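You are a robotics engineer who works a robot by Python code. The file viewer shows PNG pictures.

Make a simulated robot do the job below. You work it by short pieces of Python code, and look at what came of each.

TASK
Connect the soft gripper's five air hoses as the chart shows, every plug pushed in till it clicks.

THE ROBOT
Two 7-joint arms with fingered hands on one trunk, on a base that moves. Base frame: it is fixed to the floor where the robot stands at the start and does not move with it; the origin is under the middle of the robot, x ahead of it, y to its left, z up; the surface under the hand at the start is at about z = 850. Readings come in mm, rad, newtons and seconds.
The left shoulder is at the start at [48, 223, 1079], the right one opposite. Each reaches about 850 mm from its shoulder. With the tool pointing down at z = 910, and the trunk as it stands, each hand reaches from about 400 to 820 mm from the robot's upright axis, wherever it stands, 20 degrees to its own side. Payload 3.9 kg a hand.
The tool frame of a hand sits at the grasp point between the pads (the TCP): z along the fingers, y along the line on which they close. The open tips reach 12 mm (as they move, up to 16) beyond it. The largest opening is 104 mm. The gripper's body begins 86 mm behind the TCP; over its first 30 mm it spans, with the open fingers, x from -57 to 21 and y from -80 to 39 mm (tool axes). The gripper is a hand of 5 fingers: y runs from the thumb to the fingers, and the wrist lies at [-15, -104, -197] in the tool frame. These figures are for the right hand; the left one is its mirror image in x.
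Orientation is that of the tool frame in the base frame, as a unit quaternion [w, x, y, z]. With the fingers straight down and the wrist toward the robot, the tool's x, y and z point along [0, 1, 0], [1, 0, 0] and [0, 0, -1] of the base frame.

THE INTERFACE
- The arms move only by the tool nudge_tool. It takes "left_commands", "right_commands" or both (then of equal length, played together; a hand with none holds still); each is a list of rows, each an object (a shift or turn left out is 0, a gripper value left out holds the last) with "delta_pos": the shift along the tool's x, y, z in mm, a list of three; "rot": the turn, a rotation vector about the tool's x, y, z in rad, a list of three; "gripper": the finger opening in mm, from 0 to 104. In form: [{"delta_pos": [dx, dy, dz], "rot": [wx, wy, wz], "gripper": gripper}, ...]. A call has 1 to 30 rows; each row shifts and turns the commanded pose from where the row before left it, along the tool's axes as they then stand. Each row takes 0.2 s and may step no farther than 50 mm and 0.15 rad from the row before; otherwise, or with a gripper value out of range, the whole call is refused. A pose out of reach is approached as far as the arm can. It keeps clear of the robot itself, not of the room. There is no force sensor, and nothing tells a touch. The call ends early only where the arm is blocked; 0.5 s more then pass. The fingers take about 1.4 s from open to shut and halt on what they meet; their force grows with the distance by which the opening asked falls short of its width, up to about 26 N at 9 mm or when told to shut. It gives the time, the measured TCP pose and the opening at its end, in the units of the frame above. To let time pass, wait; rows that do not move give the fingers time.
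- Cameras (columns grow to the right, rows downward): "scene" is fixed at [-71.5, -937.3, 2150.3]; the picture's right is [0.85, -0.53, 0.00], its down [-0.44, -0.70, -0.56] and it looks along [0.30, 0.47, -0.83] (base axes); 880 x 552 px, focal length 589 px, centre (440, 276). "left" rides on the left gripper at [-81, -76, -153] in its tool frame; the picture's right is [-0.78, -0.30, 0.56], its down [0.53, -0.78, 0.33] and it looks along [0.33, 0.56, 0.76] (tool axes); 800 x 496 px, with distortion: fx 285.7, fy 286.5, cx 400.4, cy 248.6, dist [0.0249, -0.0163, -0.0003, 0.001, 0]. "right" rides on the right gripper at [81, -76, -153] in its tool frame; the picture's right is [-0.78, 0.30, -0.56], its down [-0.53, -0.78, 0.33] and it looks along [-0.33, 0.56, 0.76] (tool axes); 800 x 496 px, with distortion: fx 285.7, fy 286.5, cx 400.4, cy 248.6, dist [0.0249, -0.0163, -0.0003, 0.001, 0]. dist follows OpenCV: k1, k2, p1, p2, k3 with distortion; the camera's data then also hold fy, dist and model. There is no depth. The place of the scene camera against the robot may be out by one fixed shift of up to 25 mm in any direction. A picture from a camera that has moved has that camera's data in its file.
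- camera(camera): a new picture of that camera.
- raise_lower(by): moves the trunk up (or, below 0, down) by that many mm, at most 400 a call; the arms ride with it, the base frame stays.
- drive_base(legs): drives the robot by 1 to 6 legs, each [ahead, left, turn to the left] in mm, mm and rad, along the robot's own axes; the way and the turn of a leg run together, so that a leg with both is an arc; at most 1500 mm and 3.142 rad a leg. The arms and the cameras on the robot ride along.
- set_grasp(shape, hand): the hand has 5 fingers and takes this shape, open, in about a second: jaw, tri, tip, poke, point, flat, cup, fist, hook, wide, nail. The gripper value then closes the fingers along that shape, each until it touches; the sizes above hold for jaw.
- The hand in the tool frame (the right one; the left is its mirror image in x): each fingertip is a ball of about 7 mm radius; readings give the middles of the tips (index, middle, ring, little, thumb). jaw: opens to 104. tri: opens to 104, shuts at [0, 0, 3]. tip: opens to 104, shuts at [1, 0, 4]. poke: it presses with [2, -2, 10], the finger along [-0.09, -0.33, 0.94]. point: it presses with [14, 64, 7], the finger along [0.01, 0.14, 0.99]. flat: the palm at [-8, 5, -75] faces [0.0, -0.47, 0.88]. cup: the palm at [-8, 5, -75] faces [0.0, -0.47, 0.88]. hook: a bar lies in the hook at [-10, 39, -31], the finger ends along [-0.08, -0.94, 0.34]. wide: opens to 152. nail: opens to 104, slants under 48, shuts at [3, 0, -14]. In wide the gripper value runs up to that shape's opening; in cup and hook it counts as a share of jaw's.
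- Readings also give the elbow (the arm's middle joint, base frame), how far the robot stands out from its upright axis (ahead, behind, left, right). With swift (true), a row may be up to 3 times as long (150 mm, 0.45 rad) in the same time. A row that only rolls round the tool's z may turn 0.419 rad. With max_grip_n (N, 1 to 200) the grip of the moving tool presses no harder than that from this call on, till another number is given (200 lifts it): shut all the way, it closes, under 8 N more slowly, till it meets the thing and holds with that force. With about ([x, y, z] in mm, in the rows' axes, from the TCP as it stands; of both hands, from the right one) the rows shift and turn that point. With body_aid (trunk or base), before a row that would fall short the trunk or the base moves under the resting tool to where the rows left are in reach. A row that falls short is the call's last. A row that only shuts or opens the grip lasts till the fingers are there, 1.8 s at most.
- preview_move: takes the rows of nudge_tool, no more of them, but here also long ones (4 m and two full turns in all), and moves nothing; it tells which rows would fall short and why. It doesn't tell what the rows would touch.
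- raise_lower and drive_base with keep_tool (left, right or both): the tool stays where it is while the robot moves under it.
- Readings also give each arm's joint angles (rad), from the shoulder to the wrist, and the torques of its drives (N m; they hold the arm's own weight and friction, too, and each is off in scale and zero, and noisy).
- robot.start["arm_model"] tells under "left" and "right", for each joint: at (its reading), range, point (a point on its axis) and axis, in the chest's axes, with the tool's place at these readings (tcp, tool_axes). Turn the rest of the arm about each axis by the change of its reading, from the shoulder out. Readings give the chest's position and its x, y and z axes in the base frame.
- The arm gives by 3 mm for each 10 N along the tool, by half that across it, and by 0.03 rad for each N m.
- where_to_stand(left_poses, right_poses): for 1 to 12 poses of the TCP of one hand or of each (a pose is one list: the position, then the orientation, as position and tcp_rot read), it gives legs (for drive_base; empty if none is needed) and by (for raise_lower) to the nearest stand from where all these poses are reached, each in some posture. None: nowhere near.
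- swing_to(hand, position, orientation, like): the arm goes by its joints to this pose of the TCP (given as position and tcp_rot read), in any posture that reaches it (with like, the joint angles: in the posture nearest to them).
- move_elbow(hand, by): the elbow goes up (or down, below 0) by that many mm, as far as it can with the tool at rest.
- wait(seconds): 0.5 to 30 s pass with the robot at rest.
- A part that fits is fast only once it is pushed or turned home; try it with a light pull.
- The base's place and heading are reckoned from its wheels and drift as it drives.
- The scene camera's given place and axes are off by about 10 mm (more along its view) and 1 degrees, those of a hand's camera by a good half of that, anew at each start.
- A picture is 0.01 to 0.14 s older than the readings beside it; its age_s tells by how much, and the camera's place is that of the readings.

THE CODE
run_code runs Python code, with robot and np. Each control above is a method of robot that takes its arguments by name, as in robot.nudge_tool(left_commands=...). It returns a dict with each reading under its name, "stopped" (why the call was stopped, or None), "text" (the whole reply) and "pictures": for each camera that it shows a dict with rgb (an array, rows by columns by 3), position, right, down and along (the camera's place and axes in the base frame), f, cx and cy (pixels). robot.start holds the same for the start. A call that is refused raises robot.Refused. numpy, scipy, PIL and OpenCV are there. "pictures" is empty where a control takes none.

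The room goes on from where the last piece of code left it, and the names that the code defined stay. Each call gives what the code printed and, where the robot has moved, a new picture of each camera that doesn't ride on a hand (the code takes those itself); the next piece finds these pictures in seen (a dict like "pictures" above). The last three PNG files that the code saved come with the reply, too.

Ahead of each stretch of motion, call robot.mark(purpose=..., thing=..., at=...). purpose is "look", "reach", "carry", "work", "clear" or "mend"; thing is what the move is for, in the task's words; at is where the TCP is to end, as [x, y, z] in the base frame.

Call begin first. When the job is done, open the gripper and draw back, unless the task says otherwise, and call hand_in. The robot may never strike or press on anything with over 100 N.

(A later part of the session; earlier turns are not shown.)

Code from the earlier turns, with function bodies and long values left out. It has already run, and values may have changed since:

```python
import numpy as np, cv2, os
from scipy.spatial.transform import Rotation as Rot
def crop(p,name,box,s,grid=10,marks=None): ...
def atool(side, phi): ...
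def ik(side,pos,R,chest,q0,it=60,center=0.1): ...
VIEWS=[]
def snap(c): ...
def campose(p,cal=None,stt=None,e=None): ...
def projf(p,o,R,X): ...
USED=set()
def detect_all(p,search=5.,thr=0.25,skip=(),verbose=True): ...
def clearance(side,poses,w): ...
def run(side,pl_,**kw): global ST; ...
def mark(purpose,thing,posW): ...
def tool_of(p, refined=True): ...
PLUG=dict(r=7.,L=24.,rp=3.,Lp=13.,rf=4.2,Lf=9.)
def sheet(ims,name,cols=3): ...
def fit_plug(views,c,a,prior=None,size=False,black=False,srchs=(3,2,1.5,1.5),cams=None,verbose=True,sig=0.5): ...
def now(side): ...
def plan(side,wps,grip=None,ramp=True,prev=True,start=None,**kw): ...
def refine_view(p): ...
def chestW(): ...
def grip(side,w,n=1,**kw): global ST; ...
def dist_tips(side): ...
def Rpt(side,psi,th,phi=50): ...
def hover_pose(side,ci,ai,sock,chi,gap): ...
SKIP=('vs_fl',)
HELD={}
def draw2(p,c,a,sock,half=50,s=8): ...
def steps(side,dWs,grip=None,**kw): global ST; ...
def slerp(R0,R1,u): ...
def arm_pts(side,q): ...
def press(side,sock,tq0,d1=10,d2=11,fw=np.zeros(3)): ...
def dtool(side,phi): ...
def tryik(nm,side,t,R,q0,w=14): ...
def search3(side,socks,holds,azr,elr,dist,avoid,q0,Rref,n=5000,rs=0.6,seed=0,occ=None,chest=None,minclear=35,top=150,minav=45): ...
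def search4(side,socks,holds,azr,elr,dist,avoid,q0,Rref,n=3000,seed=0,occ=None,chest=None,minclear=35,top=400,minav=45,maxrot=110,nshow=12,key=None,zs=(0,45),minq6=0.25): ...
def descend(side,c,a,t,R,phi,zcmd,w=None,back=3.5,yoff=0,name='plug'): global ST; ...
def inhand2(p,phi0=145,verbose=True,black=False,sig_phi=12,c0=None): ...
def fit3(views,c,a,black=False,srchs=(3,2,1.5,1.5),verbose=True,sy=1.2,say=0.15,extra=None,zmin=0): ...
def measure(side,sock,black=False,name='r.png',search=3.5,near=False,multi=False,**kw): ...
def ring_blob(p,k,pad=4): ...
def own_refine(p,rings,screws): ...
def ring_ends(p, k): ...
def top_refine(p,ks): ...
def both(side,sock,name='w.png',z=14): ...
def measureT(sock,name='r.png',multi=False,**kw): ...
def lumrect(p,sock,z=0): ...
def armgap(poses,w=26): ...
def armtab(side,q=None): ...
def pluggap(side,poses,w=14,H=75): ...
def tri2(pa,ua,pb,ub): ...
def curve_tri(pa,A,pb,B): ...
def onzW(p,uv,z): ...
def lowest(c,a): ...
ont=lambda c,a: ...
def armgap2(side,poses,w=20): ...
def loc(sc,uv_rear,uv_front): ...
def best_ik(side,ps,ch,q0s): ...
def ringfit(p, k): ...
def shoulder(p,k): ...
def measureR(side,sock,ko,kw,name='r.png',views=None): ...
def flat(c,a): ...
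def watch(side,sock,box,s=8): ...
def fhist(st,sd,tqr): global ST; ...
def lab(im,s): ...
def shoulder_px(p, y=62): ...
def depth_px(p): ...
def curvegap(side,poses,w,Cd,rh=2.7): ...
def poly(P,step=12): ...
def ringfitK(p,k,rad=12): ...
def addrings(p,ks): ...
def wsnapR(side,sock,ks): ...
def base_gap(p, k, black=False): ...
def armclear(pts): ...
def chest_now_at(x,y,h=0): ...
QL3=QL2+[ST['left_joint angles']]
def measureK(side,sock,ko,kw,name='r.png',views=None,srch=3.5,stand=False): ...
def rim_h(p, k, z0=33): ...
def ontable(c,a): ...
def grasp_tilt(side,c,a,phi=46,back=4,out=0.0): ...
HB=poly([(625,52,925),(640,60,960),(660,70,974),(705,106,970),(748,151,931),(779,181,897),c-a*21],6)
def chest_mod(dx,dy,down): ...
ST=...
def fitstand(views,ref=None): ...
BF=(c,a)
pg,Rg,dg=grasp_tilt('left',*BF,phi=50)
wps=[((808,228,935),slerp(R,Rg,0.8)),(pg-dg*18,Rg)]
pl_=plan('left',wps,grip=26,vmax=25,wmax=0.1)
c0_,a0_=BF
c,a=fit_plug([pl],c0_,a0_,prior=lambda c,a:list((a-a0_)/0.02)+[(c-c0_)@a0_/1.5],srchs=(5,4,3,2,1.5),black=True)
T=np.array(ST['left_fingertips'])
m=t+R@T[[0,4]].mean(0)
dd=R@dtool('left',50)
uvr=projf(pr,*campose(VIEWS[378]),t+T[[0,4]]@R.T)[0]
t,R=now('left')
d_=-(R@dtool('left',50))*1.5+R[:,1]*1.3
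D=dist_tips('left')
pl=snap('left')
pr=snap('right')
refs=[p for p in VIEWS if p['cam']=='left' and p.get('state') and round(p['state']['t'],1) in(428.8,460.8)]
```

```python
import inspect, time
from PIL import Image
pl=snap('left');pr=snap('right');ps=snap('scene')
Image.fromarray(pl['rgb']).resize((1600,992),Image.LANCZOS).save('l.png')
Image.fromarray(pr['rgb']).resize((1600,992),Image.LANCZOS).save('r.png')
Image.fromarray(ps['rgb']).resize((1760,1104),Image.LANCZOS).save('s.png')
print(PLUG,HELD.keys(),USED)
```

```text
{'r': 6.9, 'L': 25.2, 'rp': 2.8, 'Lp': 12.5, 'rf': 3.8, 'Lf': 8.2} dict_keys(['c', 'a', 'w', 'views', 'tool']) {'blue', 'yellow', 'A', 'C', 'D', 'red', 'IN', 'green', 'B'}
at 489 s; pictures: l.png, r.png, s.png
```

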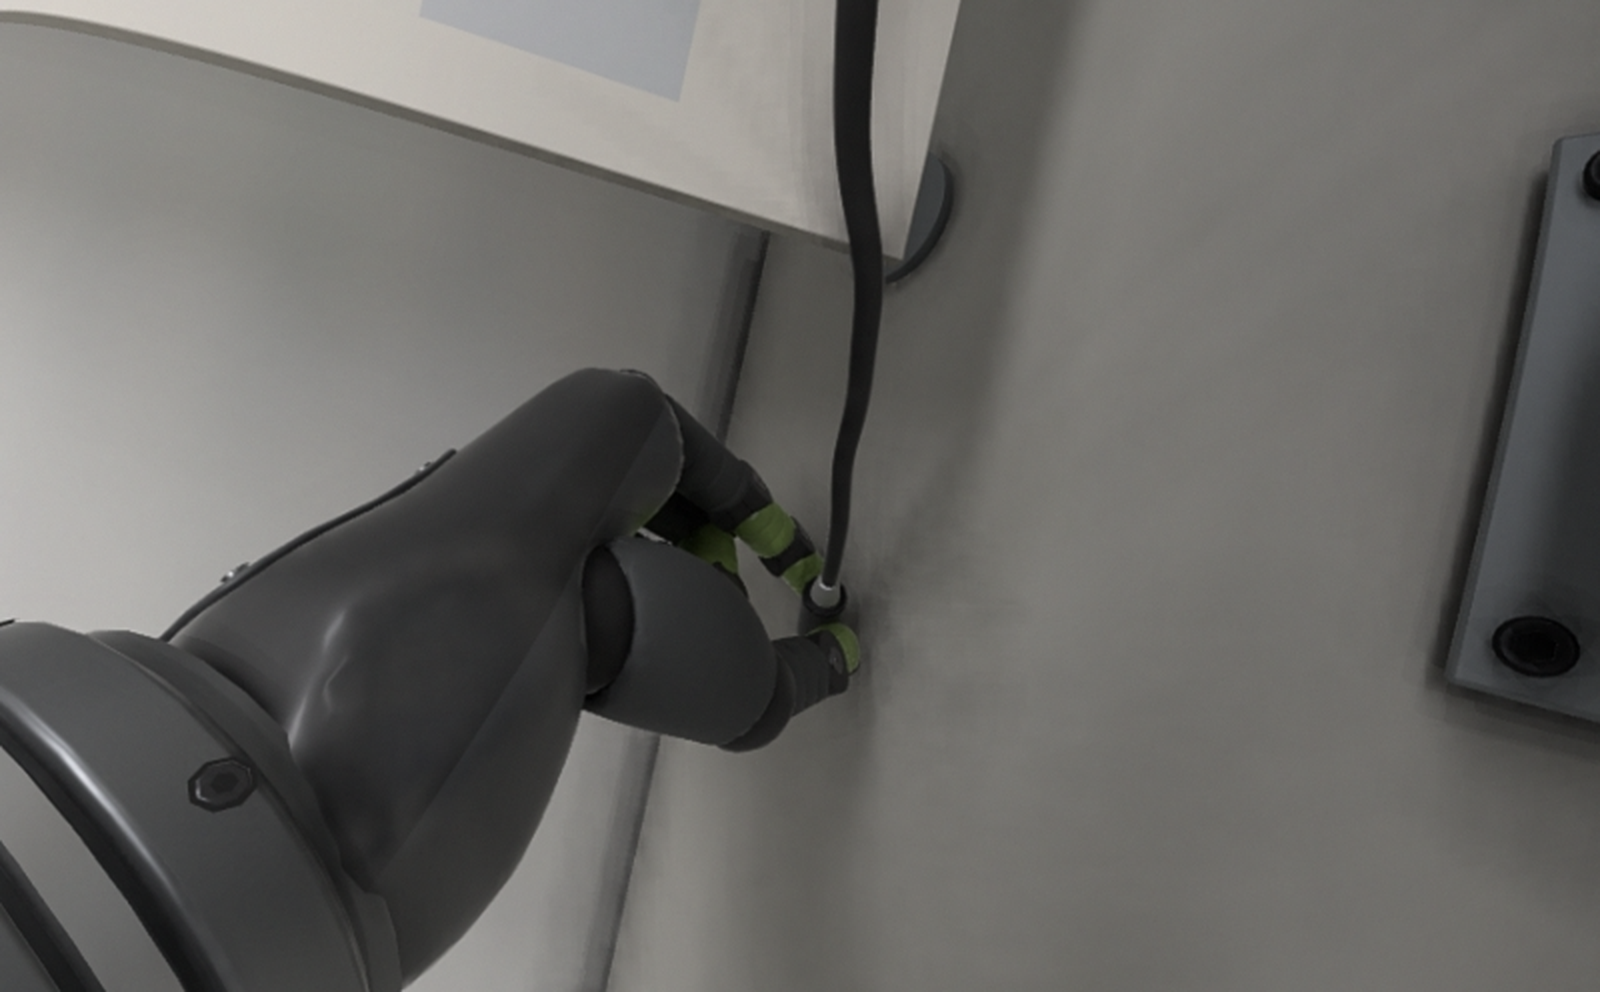

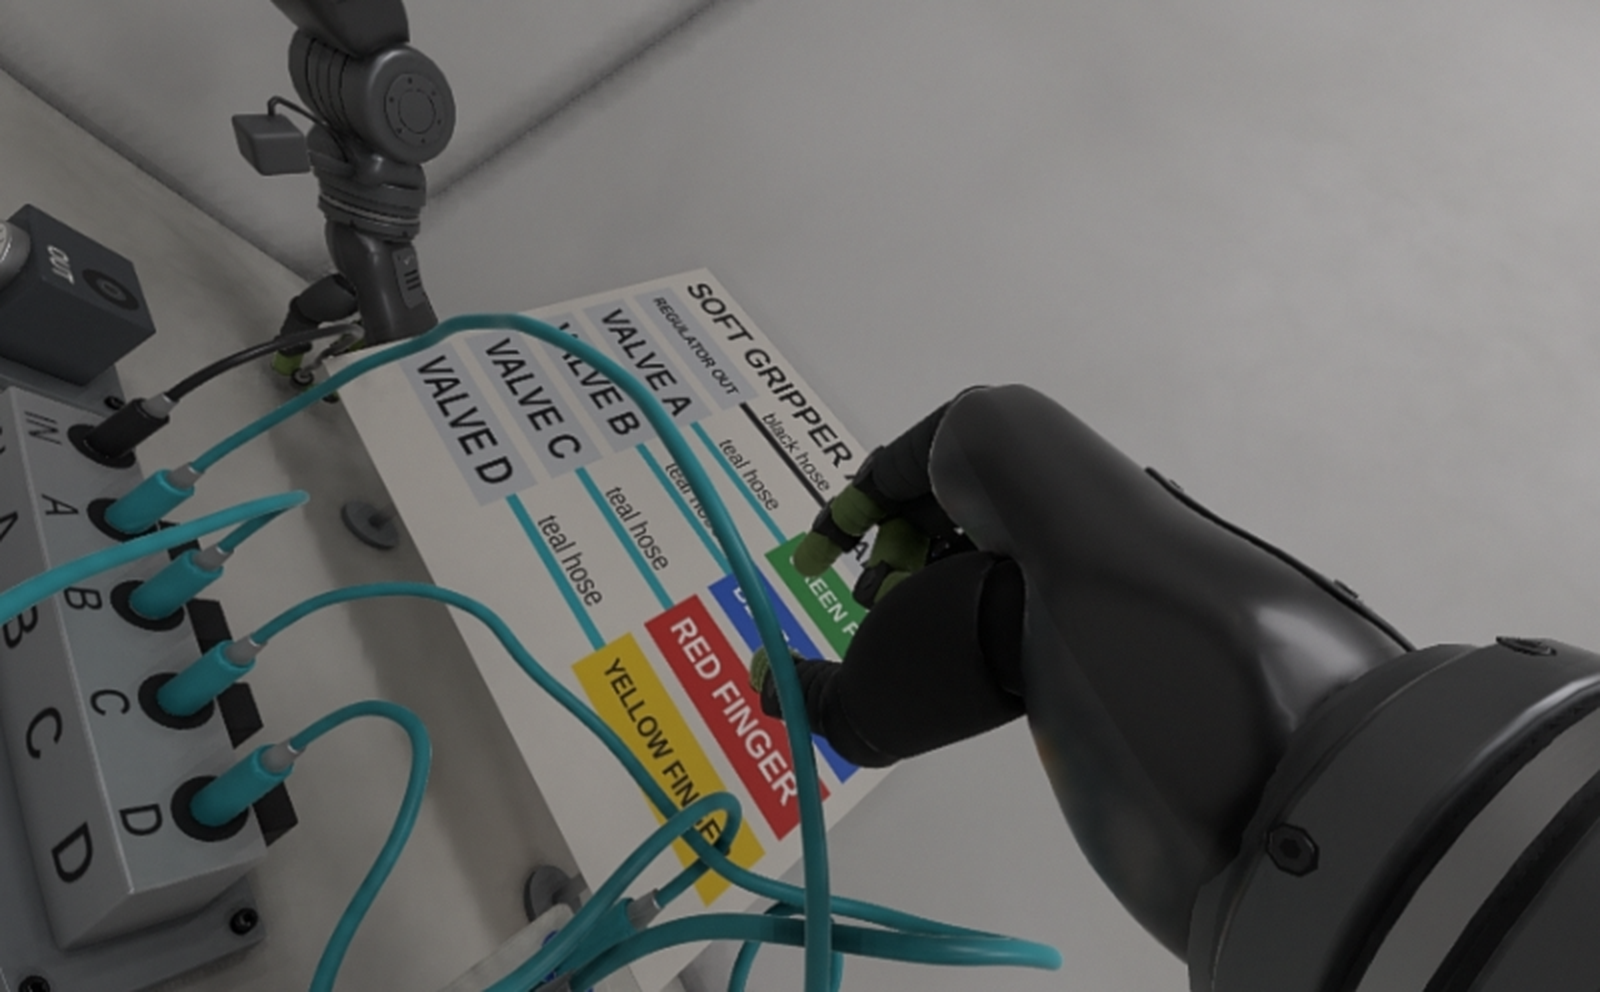

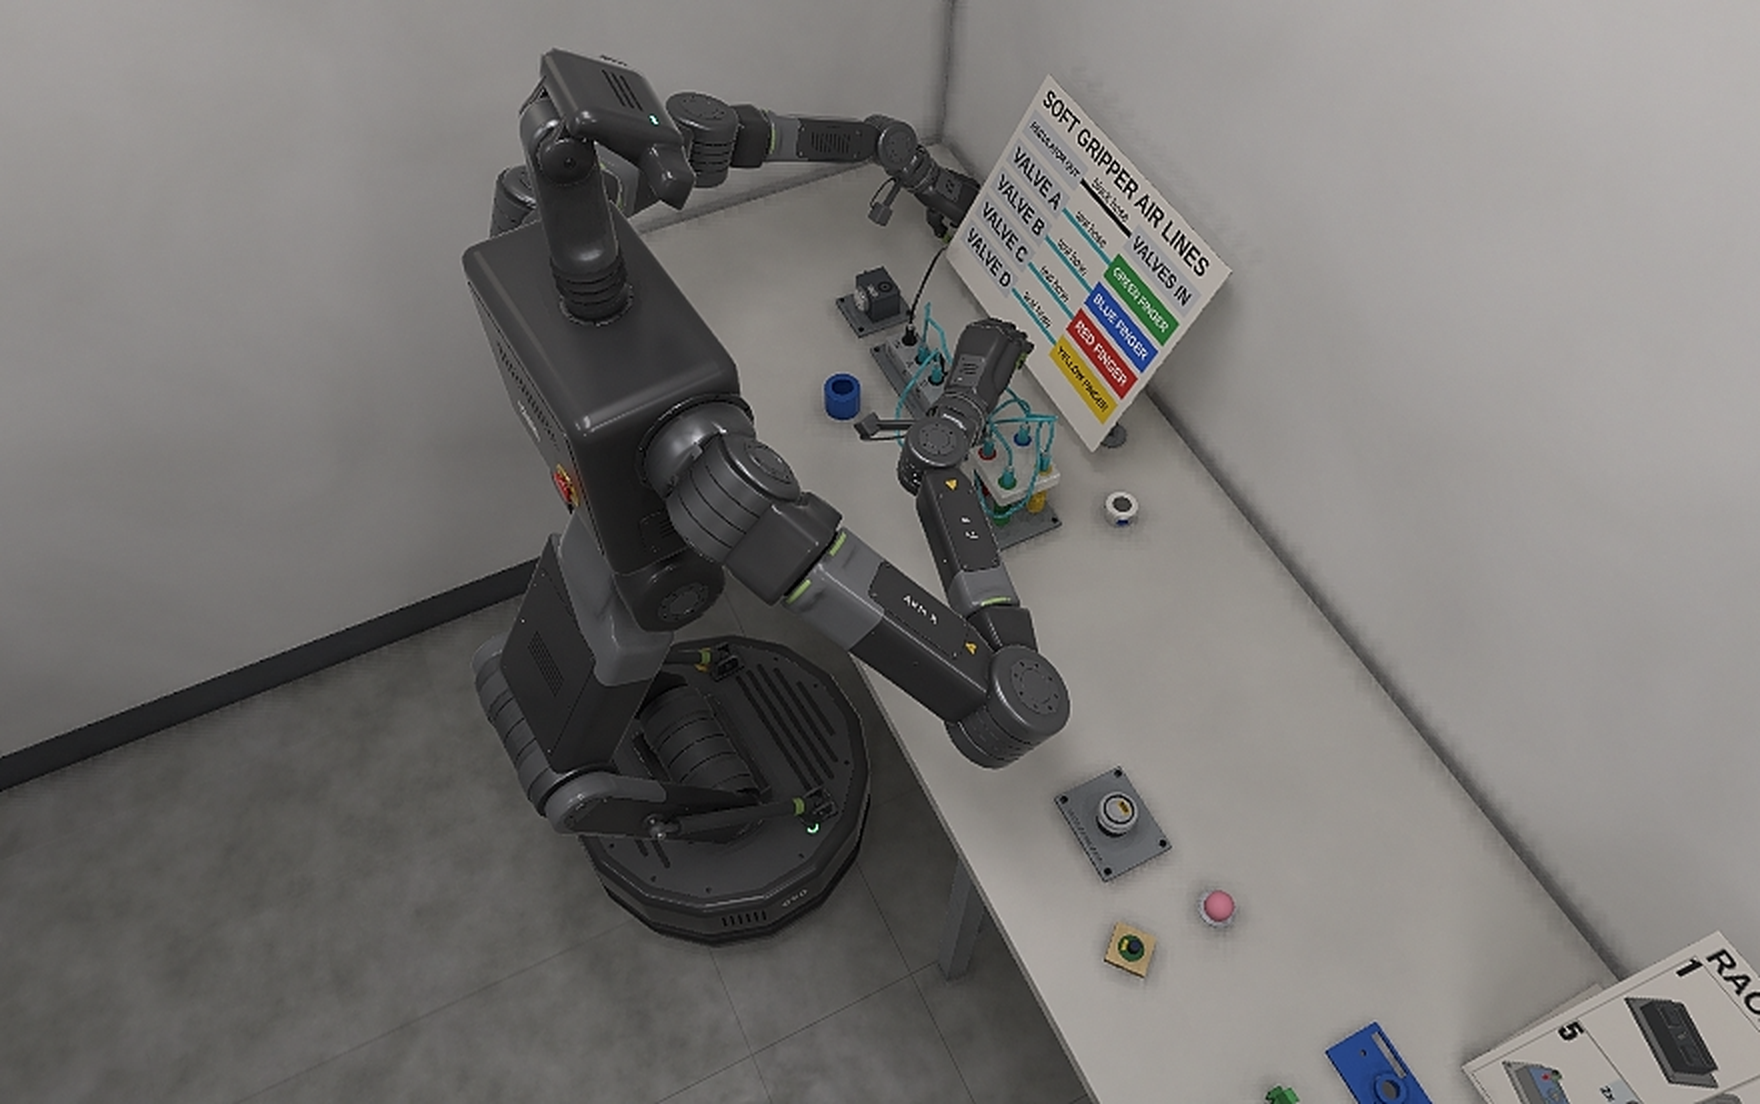

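```python
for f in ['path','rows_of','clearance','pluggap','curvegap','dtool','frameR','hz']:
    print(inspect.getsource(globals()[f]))
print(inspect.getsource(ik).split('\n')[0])
ci=np.array([1.0,-0.5,6.6]);ai=atool('left',50)
HELD['c'],HELD['a']=ci,ai
t,R=now('left');print(t,R@ai,R.round(2))
ch=chestW()
for chi in [0,-20,-40,-60,-80,-100,-112,-125]:
    ps_=hover_pose('left',ci,ai,'OUT',chi,12)
    q,err,marg,pts=best_ik('left',ps_,ch,QL3+[np.array(ST['left_joint angles'])] if isinstance(QL3,list) else QL3)
    ps2=hover_pose('left',ci,ai,'OUT',chi,-12)
    print(chi,ps_[0].round(0),q.round(2),round(err,1),round(marg,2),round(armclear(pts)),clearance('left',[ps2],14), 'turn',np.degrees(Rot.from_matrix(ps_[1]@R.T).magnitude()).round())
```

```text
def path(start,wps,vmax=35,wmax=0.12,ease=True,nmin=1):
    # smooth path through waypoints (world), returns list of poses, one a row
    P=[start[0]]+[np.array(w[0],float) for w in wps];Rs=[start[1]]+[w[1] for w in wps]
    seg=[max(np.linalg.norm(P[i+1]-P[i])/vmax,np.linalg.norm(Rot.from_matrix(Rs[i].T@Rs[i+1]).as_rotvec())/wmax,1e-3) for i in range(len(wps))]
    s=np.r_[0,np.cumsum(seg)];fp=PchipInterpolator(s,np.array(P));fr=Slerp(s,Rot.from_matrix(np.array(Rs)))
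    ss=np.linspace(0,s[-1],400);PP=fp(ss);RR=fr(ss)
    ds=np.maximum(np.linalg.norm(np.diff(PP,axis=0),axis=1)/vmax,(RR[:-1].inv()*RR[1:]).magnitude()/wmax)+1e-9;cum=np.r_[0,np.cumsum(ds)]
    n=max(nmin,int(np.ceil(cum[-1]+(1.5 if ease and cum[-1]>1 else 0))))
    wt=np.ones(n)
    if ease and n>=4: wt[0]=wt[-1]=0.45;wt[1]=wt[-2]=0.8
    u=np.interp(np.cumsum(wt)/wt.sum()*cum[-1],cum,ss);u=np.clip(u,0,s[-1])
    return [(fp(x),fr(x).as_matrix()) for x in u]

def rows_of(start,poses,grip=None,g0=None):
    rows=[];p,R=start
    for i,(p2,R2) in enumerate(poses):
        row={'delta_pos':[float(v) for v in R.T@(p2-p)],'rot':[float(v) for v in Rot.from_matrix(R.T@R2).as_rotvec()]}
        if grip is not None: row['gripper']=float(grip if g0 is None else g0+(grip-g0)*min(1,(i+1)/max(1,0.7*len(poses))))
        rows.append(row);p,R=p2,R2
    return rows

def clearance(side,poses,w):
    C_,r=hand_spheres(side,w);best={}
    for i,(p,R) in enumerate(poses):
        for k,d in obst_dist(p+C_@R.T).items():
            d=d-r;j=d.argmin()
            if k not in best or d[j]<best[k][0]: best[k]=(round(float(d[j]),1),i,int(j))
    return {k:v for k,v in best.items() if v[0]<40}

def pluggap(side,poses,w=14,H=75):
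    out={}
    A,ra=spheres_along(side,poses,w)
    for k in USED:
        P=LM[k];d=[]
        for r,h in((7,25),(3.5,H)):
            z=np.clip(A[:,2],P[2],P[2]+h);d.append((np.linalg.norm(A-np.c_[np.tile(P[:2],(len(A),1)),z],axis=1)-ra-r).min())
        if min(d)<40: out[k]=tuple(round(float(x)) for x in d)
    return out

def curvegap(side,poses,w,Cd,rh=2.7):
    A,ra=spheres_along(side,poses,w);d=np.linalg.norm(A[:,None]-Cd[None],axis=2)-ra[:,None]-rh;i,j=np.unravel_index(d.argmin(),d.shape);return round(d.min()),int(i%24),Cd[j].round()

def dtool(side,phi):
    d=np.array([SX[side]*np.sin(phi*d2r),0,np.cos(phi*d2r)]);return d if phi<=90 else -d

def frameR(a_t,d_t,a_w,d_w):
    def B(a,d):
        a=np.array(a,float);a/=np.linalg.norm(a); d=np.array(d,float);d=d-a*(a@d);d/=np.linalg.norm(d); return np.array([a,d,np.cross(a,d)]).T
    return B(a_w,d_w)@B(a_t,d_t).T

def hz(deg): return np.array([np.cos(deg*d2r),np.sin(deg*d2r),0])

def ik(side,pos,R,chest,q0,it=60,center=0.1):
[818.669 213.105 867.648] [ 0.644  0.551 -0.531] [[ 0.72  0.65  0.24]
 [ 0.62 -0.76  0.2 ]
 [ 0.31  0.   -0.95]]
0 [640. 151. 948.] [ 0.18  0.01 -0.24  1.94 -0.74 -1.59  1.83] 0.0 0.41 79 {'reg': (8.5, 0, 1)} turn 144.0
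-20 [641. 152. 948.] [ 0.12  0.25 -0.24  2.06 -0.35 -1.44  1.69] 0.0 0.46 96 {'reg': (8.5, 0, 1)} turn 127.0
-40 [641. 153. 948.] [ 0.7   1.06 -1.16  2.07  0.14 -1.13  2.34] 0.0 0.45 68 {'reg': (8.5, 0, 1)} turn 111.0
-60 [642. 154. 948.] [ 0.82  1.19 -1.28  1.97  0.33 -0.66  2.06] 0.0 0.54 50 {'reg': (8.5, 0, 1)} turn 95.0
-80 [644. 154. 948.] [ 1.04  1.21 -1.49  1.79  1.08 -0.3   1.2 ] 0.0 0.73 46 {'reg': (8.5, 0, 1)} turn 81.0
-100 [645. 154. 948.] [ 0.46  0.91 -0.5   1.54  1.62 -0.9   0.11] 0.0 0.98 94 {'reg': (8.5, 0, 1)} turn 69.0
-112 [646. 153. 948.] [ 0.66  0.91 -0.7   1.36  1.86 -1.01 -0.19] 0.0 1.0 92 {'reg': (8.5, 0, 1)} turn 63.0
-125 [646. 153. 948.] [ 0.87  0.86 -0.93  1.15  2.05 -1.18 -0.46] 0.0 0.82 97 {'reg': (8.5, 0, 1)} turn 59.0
at 489 s; pictures: none, as the robot has not moved
```

```python
HOV=hover_pose('left',ci,ai,'OUT',-112,14)
mark('carry','black hose plug to REGULATOR OUT',HOV[0])
pl_=plan('left',[((806,213,890),Rpt('left',42,36)),((772,215,922),Rpt('left',48,52))],vmax=22,wmax=0.09)
```

```text
left 6 rows; clearance {'table': (16.2, 0, 1), 'chart': (26.9, 2, 4)}
every row is in reach
at 489 s; pictures: scene
```

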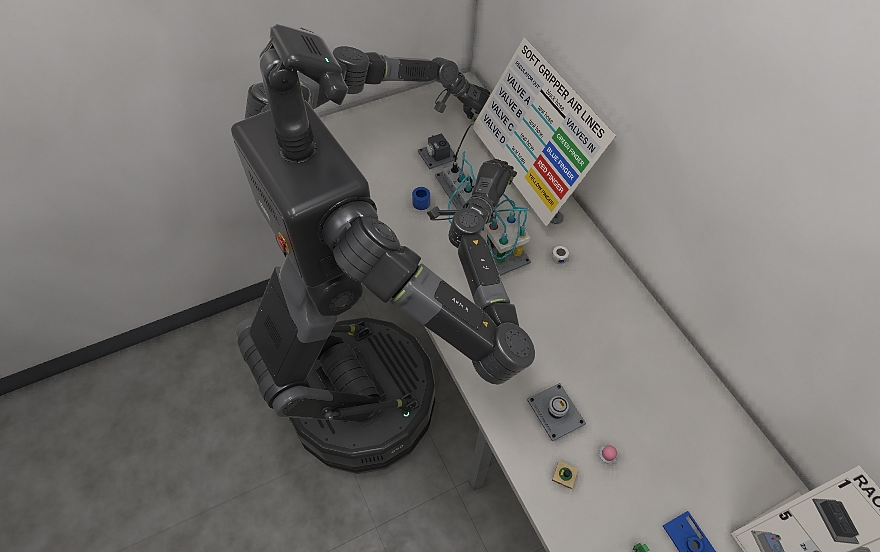

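```python
p0=snap('left')
run('left',pl_,max_grip_n=9)
p1=snap('left');pr=snap('right');print(dist_tips('left'))
sheet([crop(p0,None,(370,255,460,345),8),crop(p1,None,(370,255,460,345),8)],'l.png')
sheet([Image.fromarray(p1['rgb']),Image.fromarray(pr['rgb'])],'r.png')
```

```text
left t 490.6 posW [768.5 216.6 922.9] w 6.7 tips [-0.9, 8.6, 3.9] [0.1, -13.8, 3.1] q [ 1.3   0.72 -1.55  0.84  2.04 -0.84 -0.85] elbow [418.5, 307.5, 1200.2] stopped None
  err [-3.5  1.6  0.9] [1. 3. 1.]
22.4
at 491 s; pictures: scene, l.png, r.png
```

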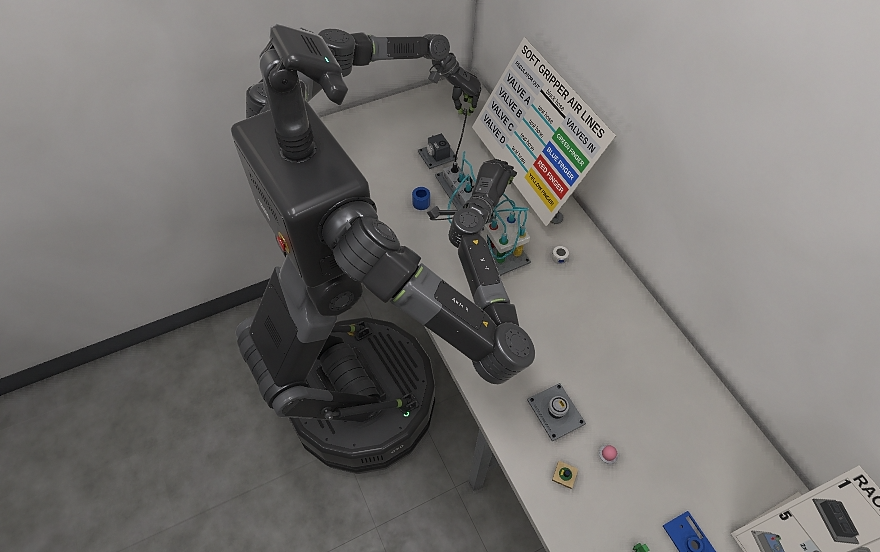

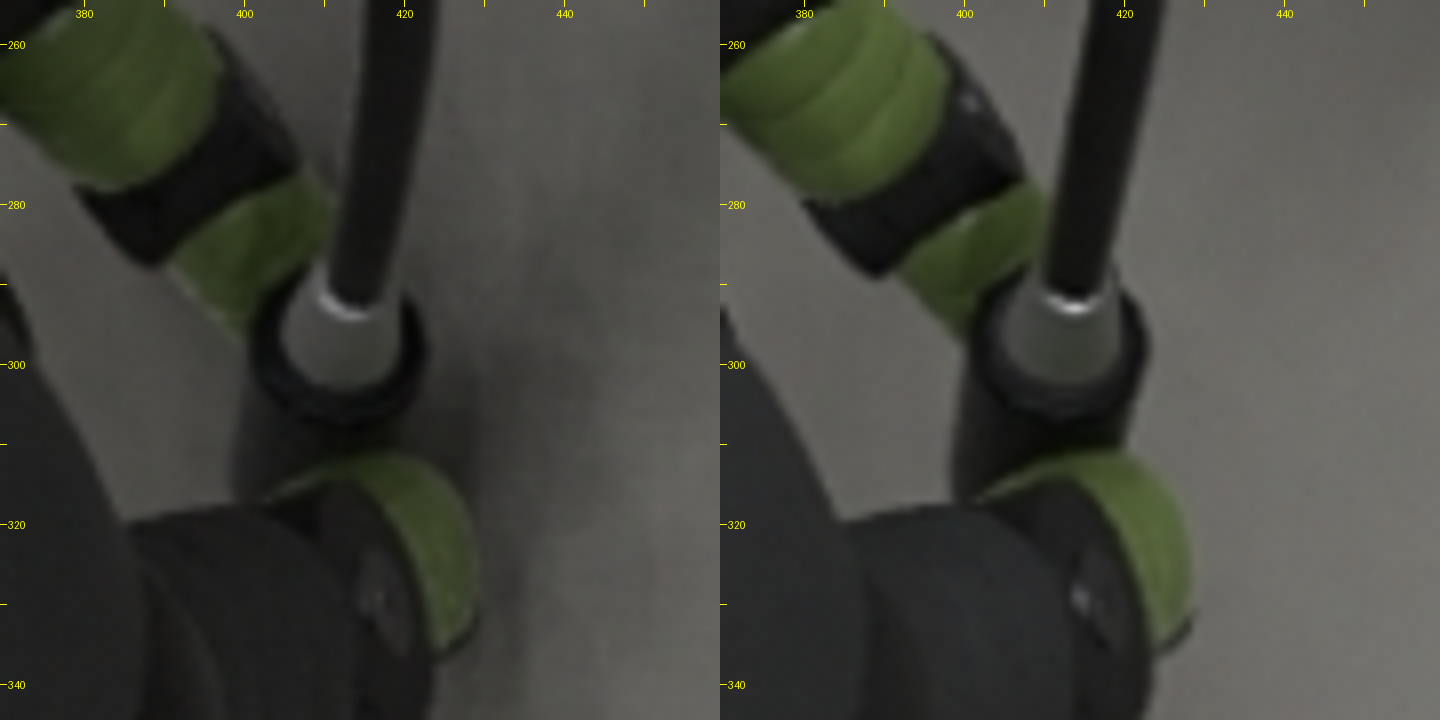

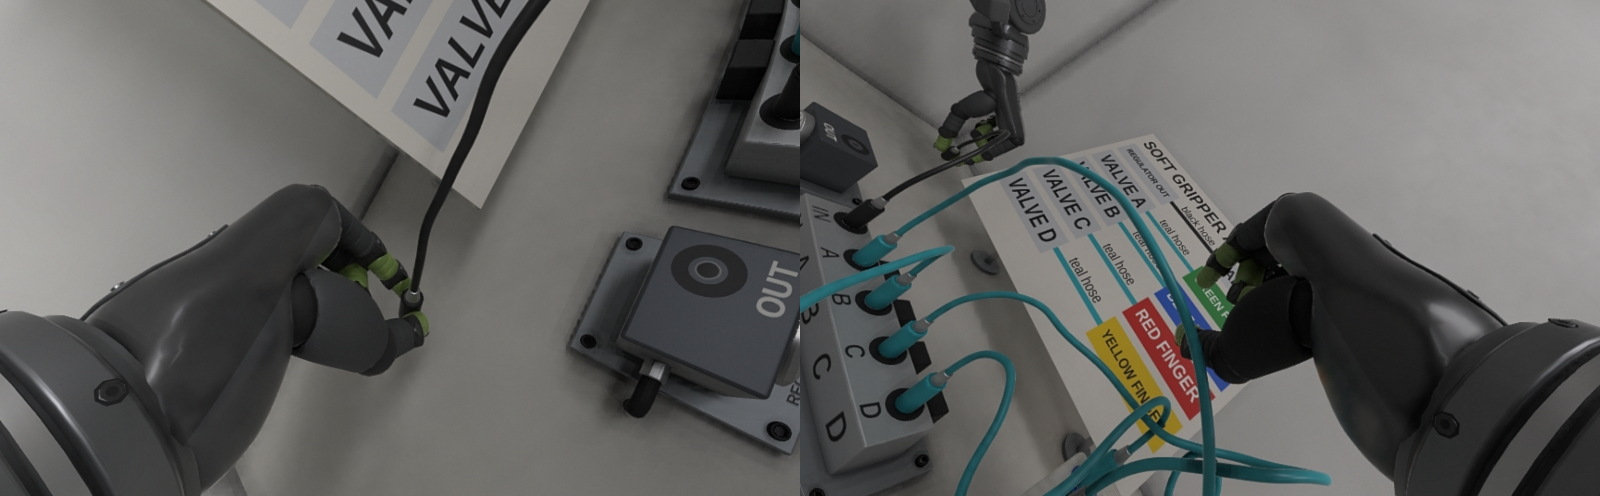

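```python
pl_=plan('left',[((720,198,950),Rpt('left',57,71)),((672,168,961),Rpt('left',65,85)),HOV],vmax=22,wmax=0.08)
run('left',pl_,max_grip_n=13)
p2=snap('left');pr=snap('right');print(dist_tips('left'))
sheet([crop(p1,None,(370,255,460,345),8),crop(p2,None,(370,255,460,345),8)],'l.png')
sheet([Image.fromarray(p2['rgb']),Image.fromarray(pr['rgb'])],'s.png')
c,a=measureK('left','OUT',['IN','A','B'],['A','B','C','D','IN'],views=(p2,pr))
```

```text
left 12 rows; clearance {'reg': (34.5, 11, 1), 'chart': (36.0, 0, 4)}
every row is in reach
left t 493.7 posW [643.8 157.2 951.2] w 0.0 tips [-1.6, 1.3, 4.1] [1.0, -4.4, 3.9] q [ 1.14  1.06 -1.5   1.36  2.38 -0.74 -0.41] elbow [329.1, 385.7, 1196.4] stopped None
  err [-1.7  3.9  1.1] [-1. -2. -2.]
6.3
  view 392 n 6 res [0.3 0.7 0.9 0.4 1.6 1.7] e [-1.9 -0.6  1.2] [-0.87  0.96 -0.9 ]
  view 393 n 6 res [0.4 1.7 1.  0.2 0.1 0.2] e [ 3.3 -1.3 -1.3] [ 0.59 -0.51  0.07]
fit n [3, 5, 7, 1] rms 1.72 axis [ 0.106 -0.082 -0.991] in tool [ 1.7 -1.7  6.4] phi 52.2 ay 0.126 along 3.1 out -0.1
tip-sock [ 2.5   1.84 13.83] tilt 7.7 D 6.3 ['vs_nl', 'vs_nr', 'rs_nl', 'rs_nr', 'IN', 'B'] ['vs_fr', 'A', 'B', 'C', 'D', 'IN']
at 494 s; pictures: scene, l.png, s.png, r.png
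```

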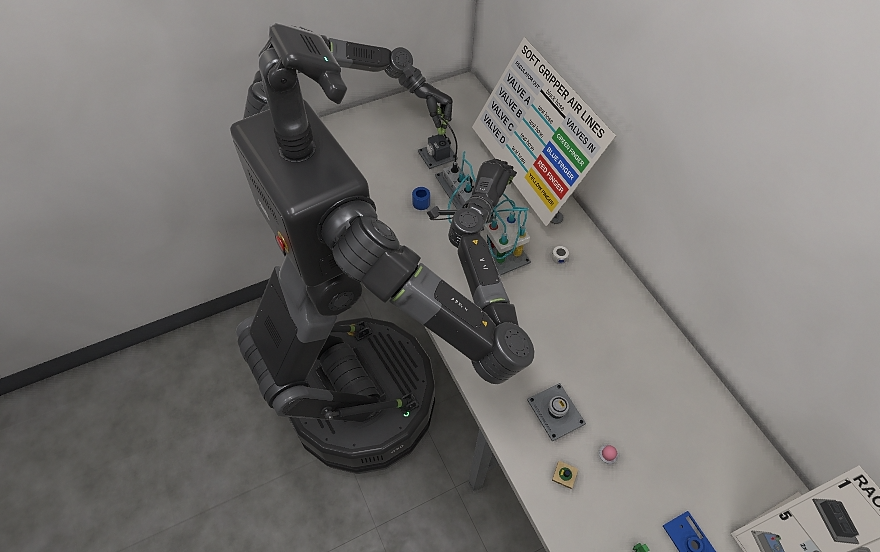

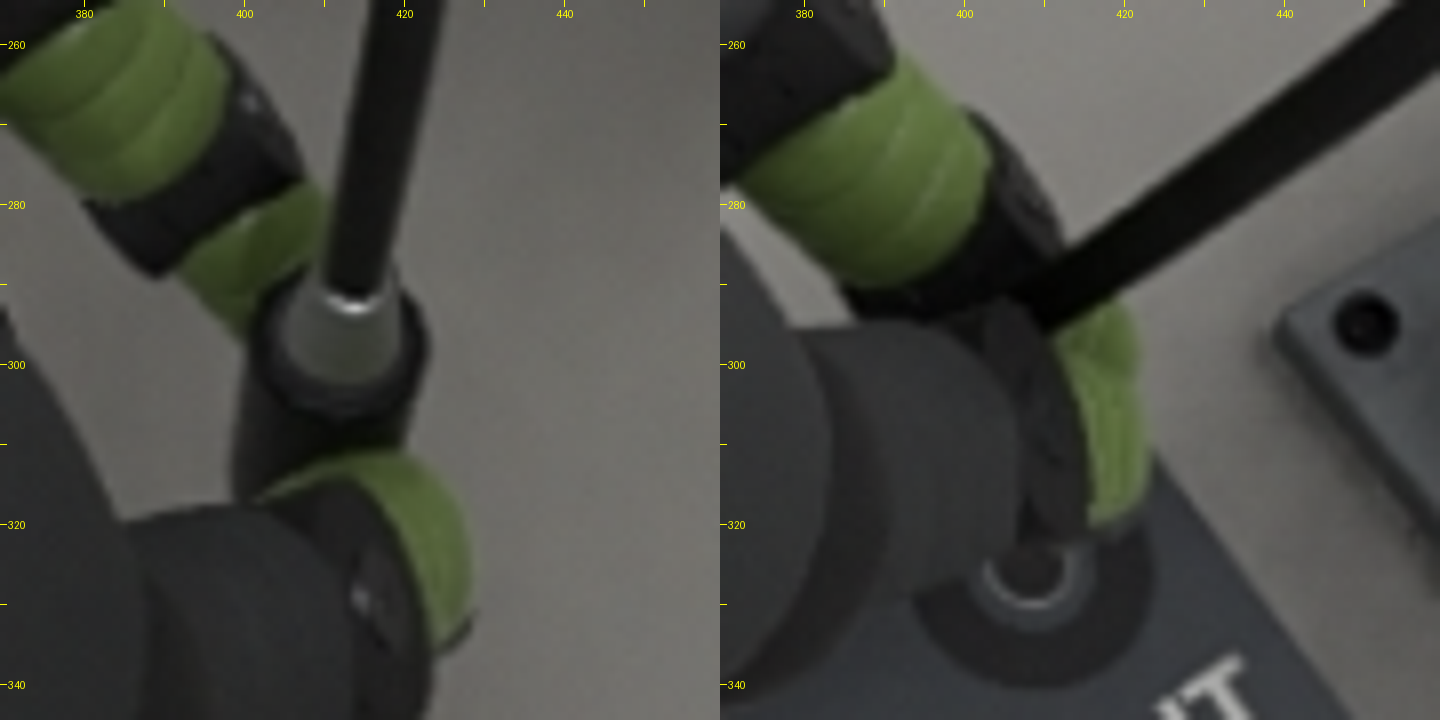

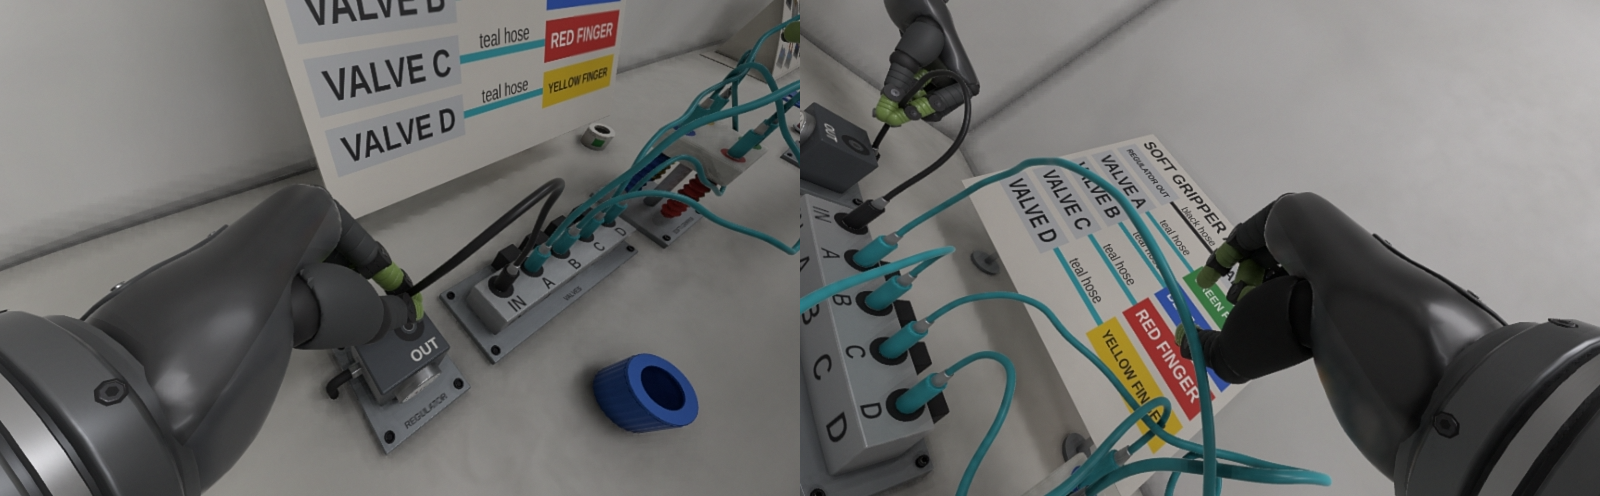

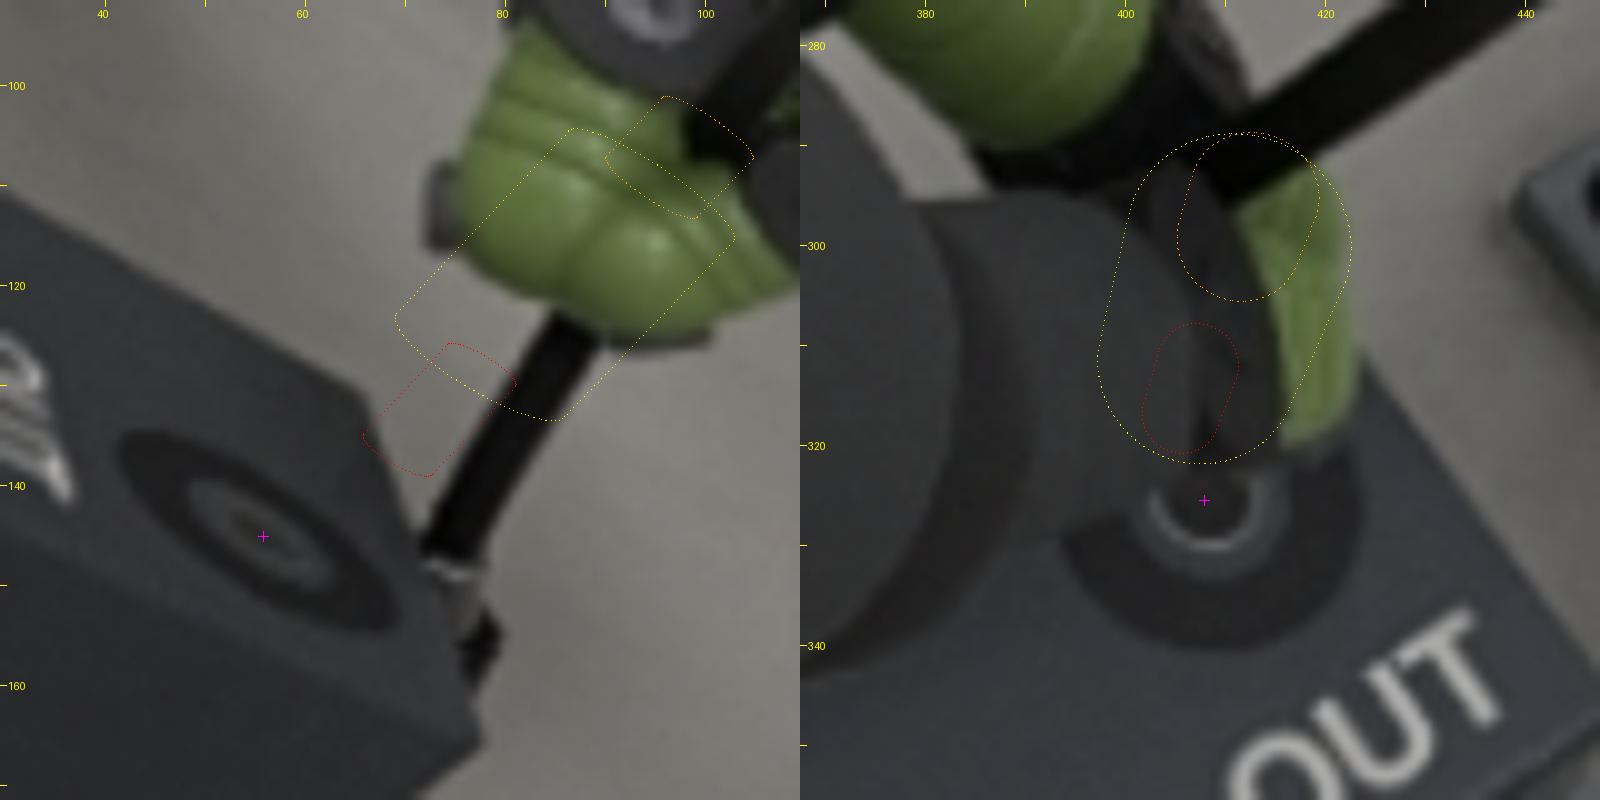

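```python
ps=snap('scene')
crop(p2,'l.png',(290,230,470,410),7)
crop(pr,'r.png',(20,40,200,220),7)
crop(ps,'s.png',(400,70,500,190),10)
```

```text
at 495 s; pictures: l.png, r.png, s.png
```

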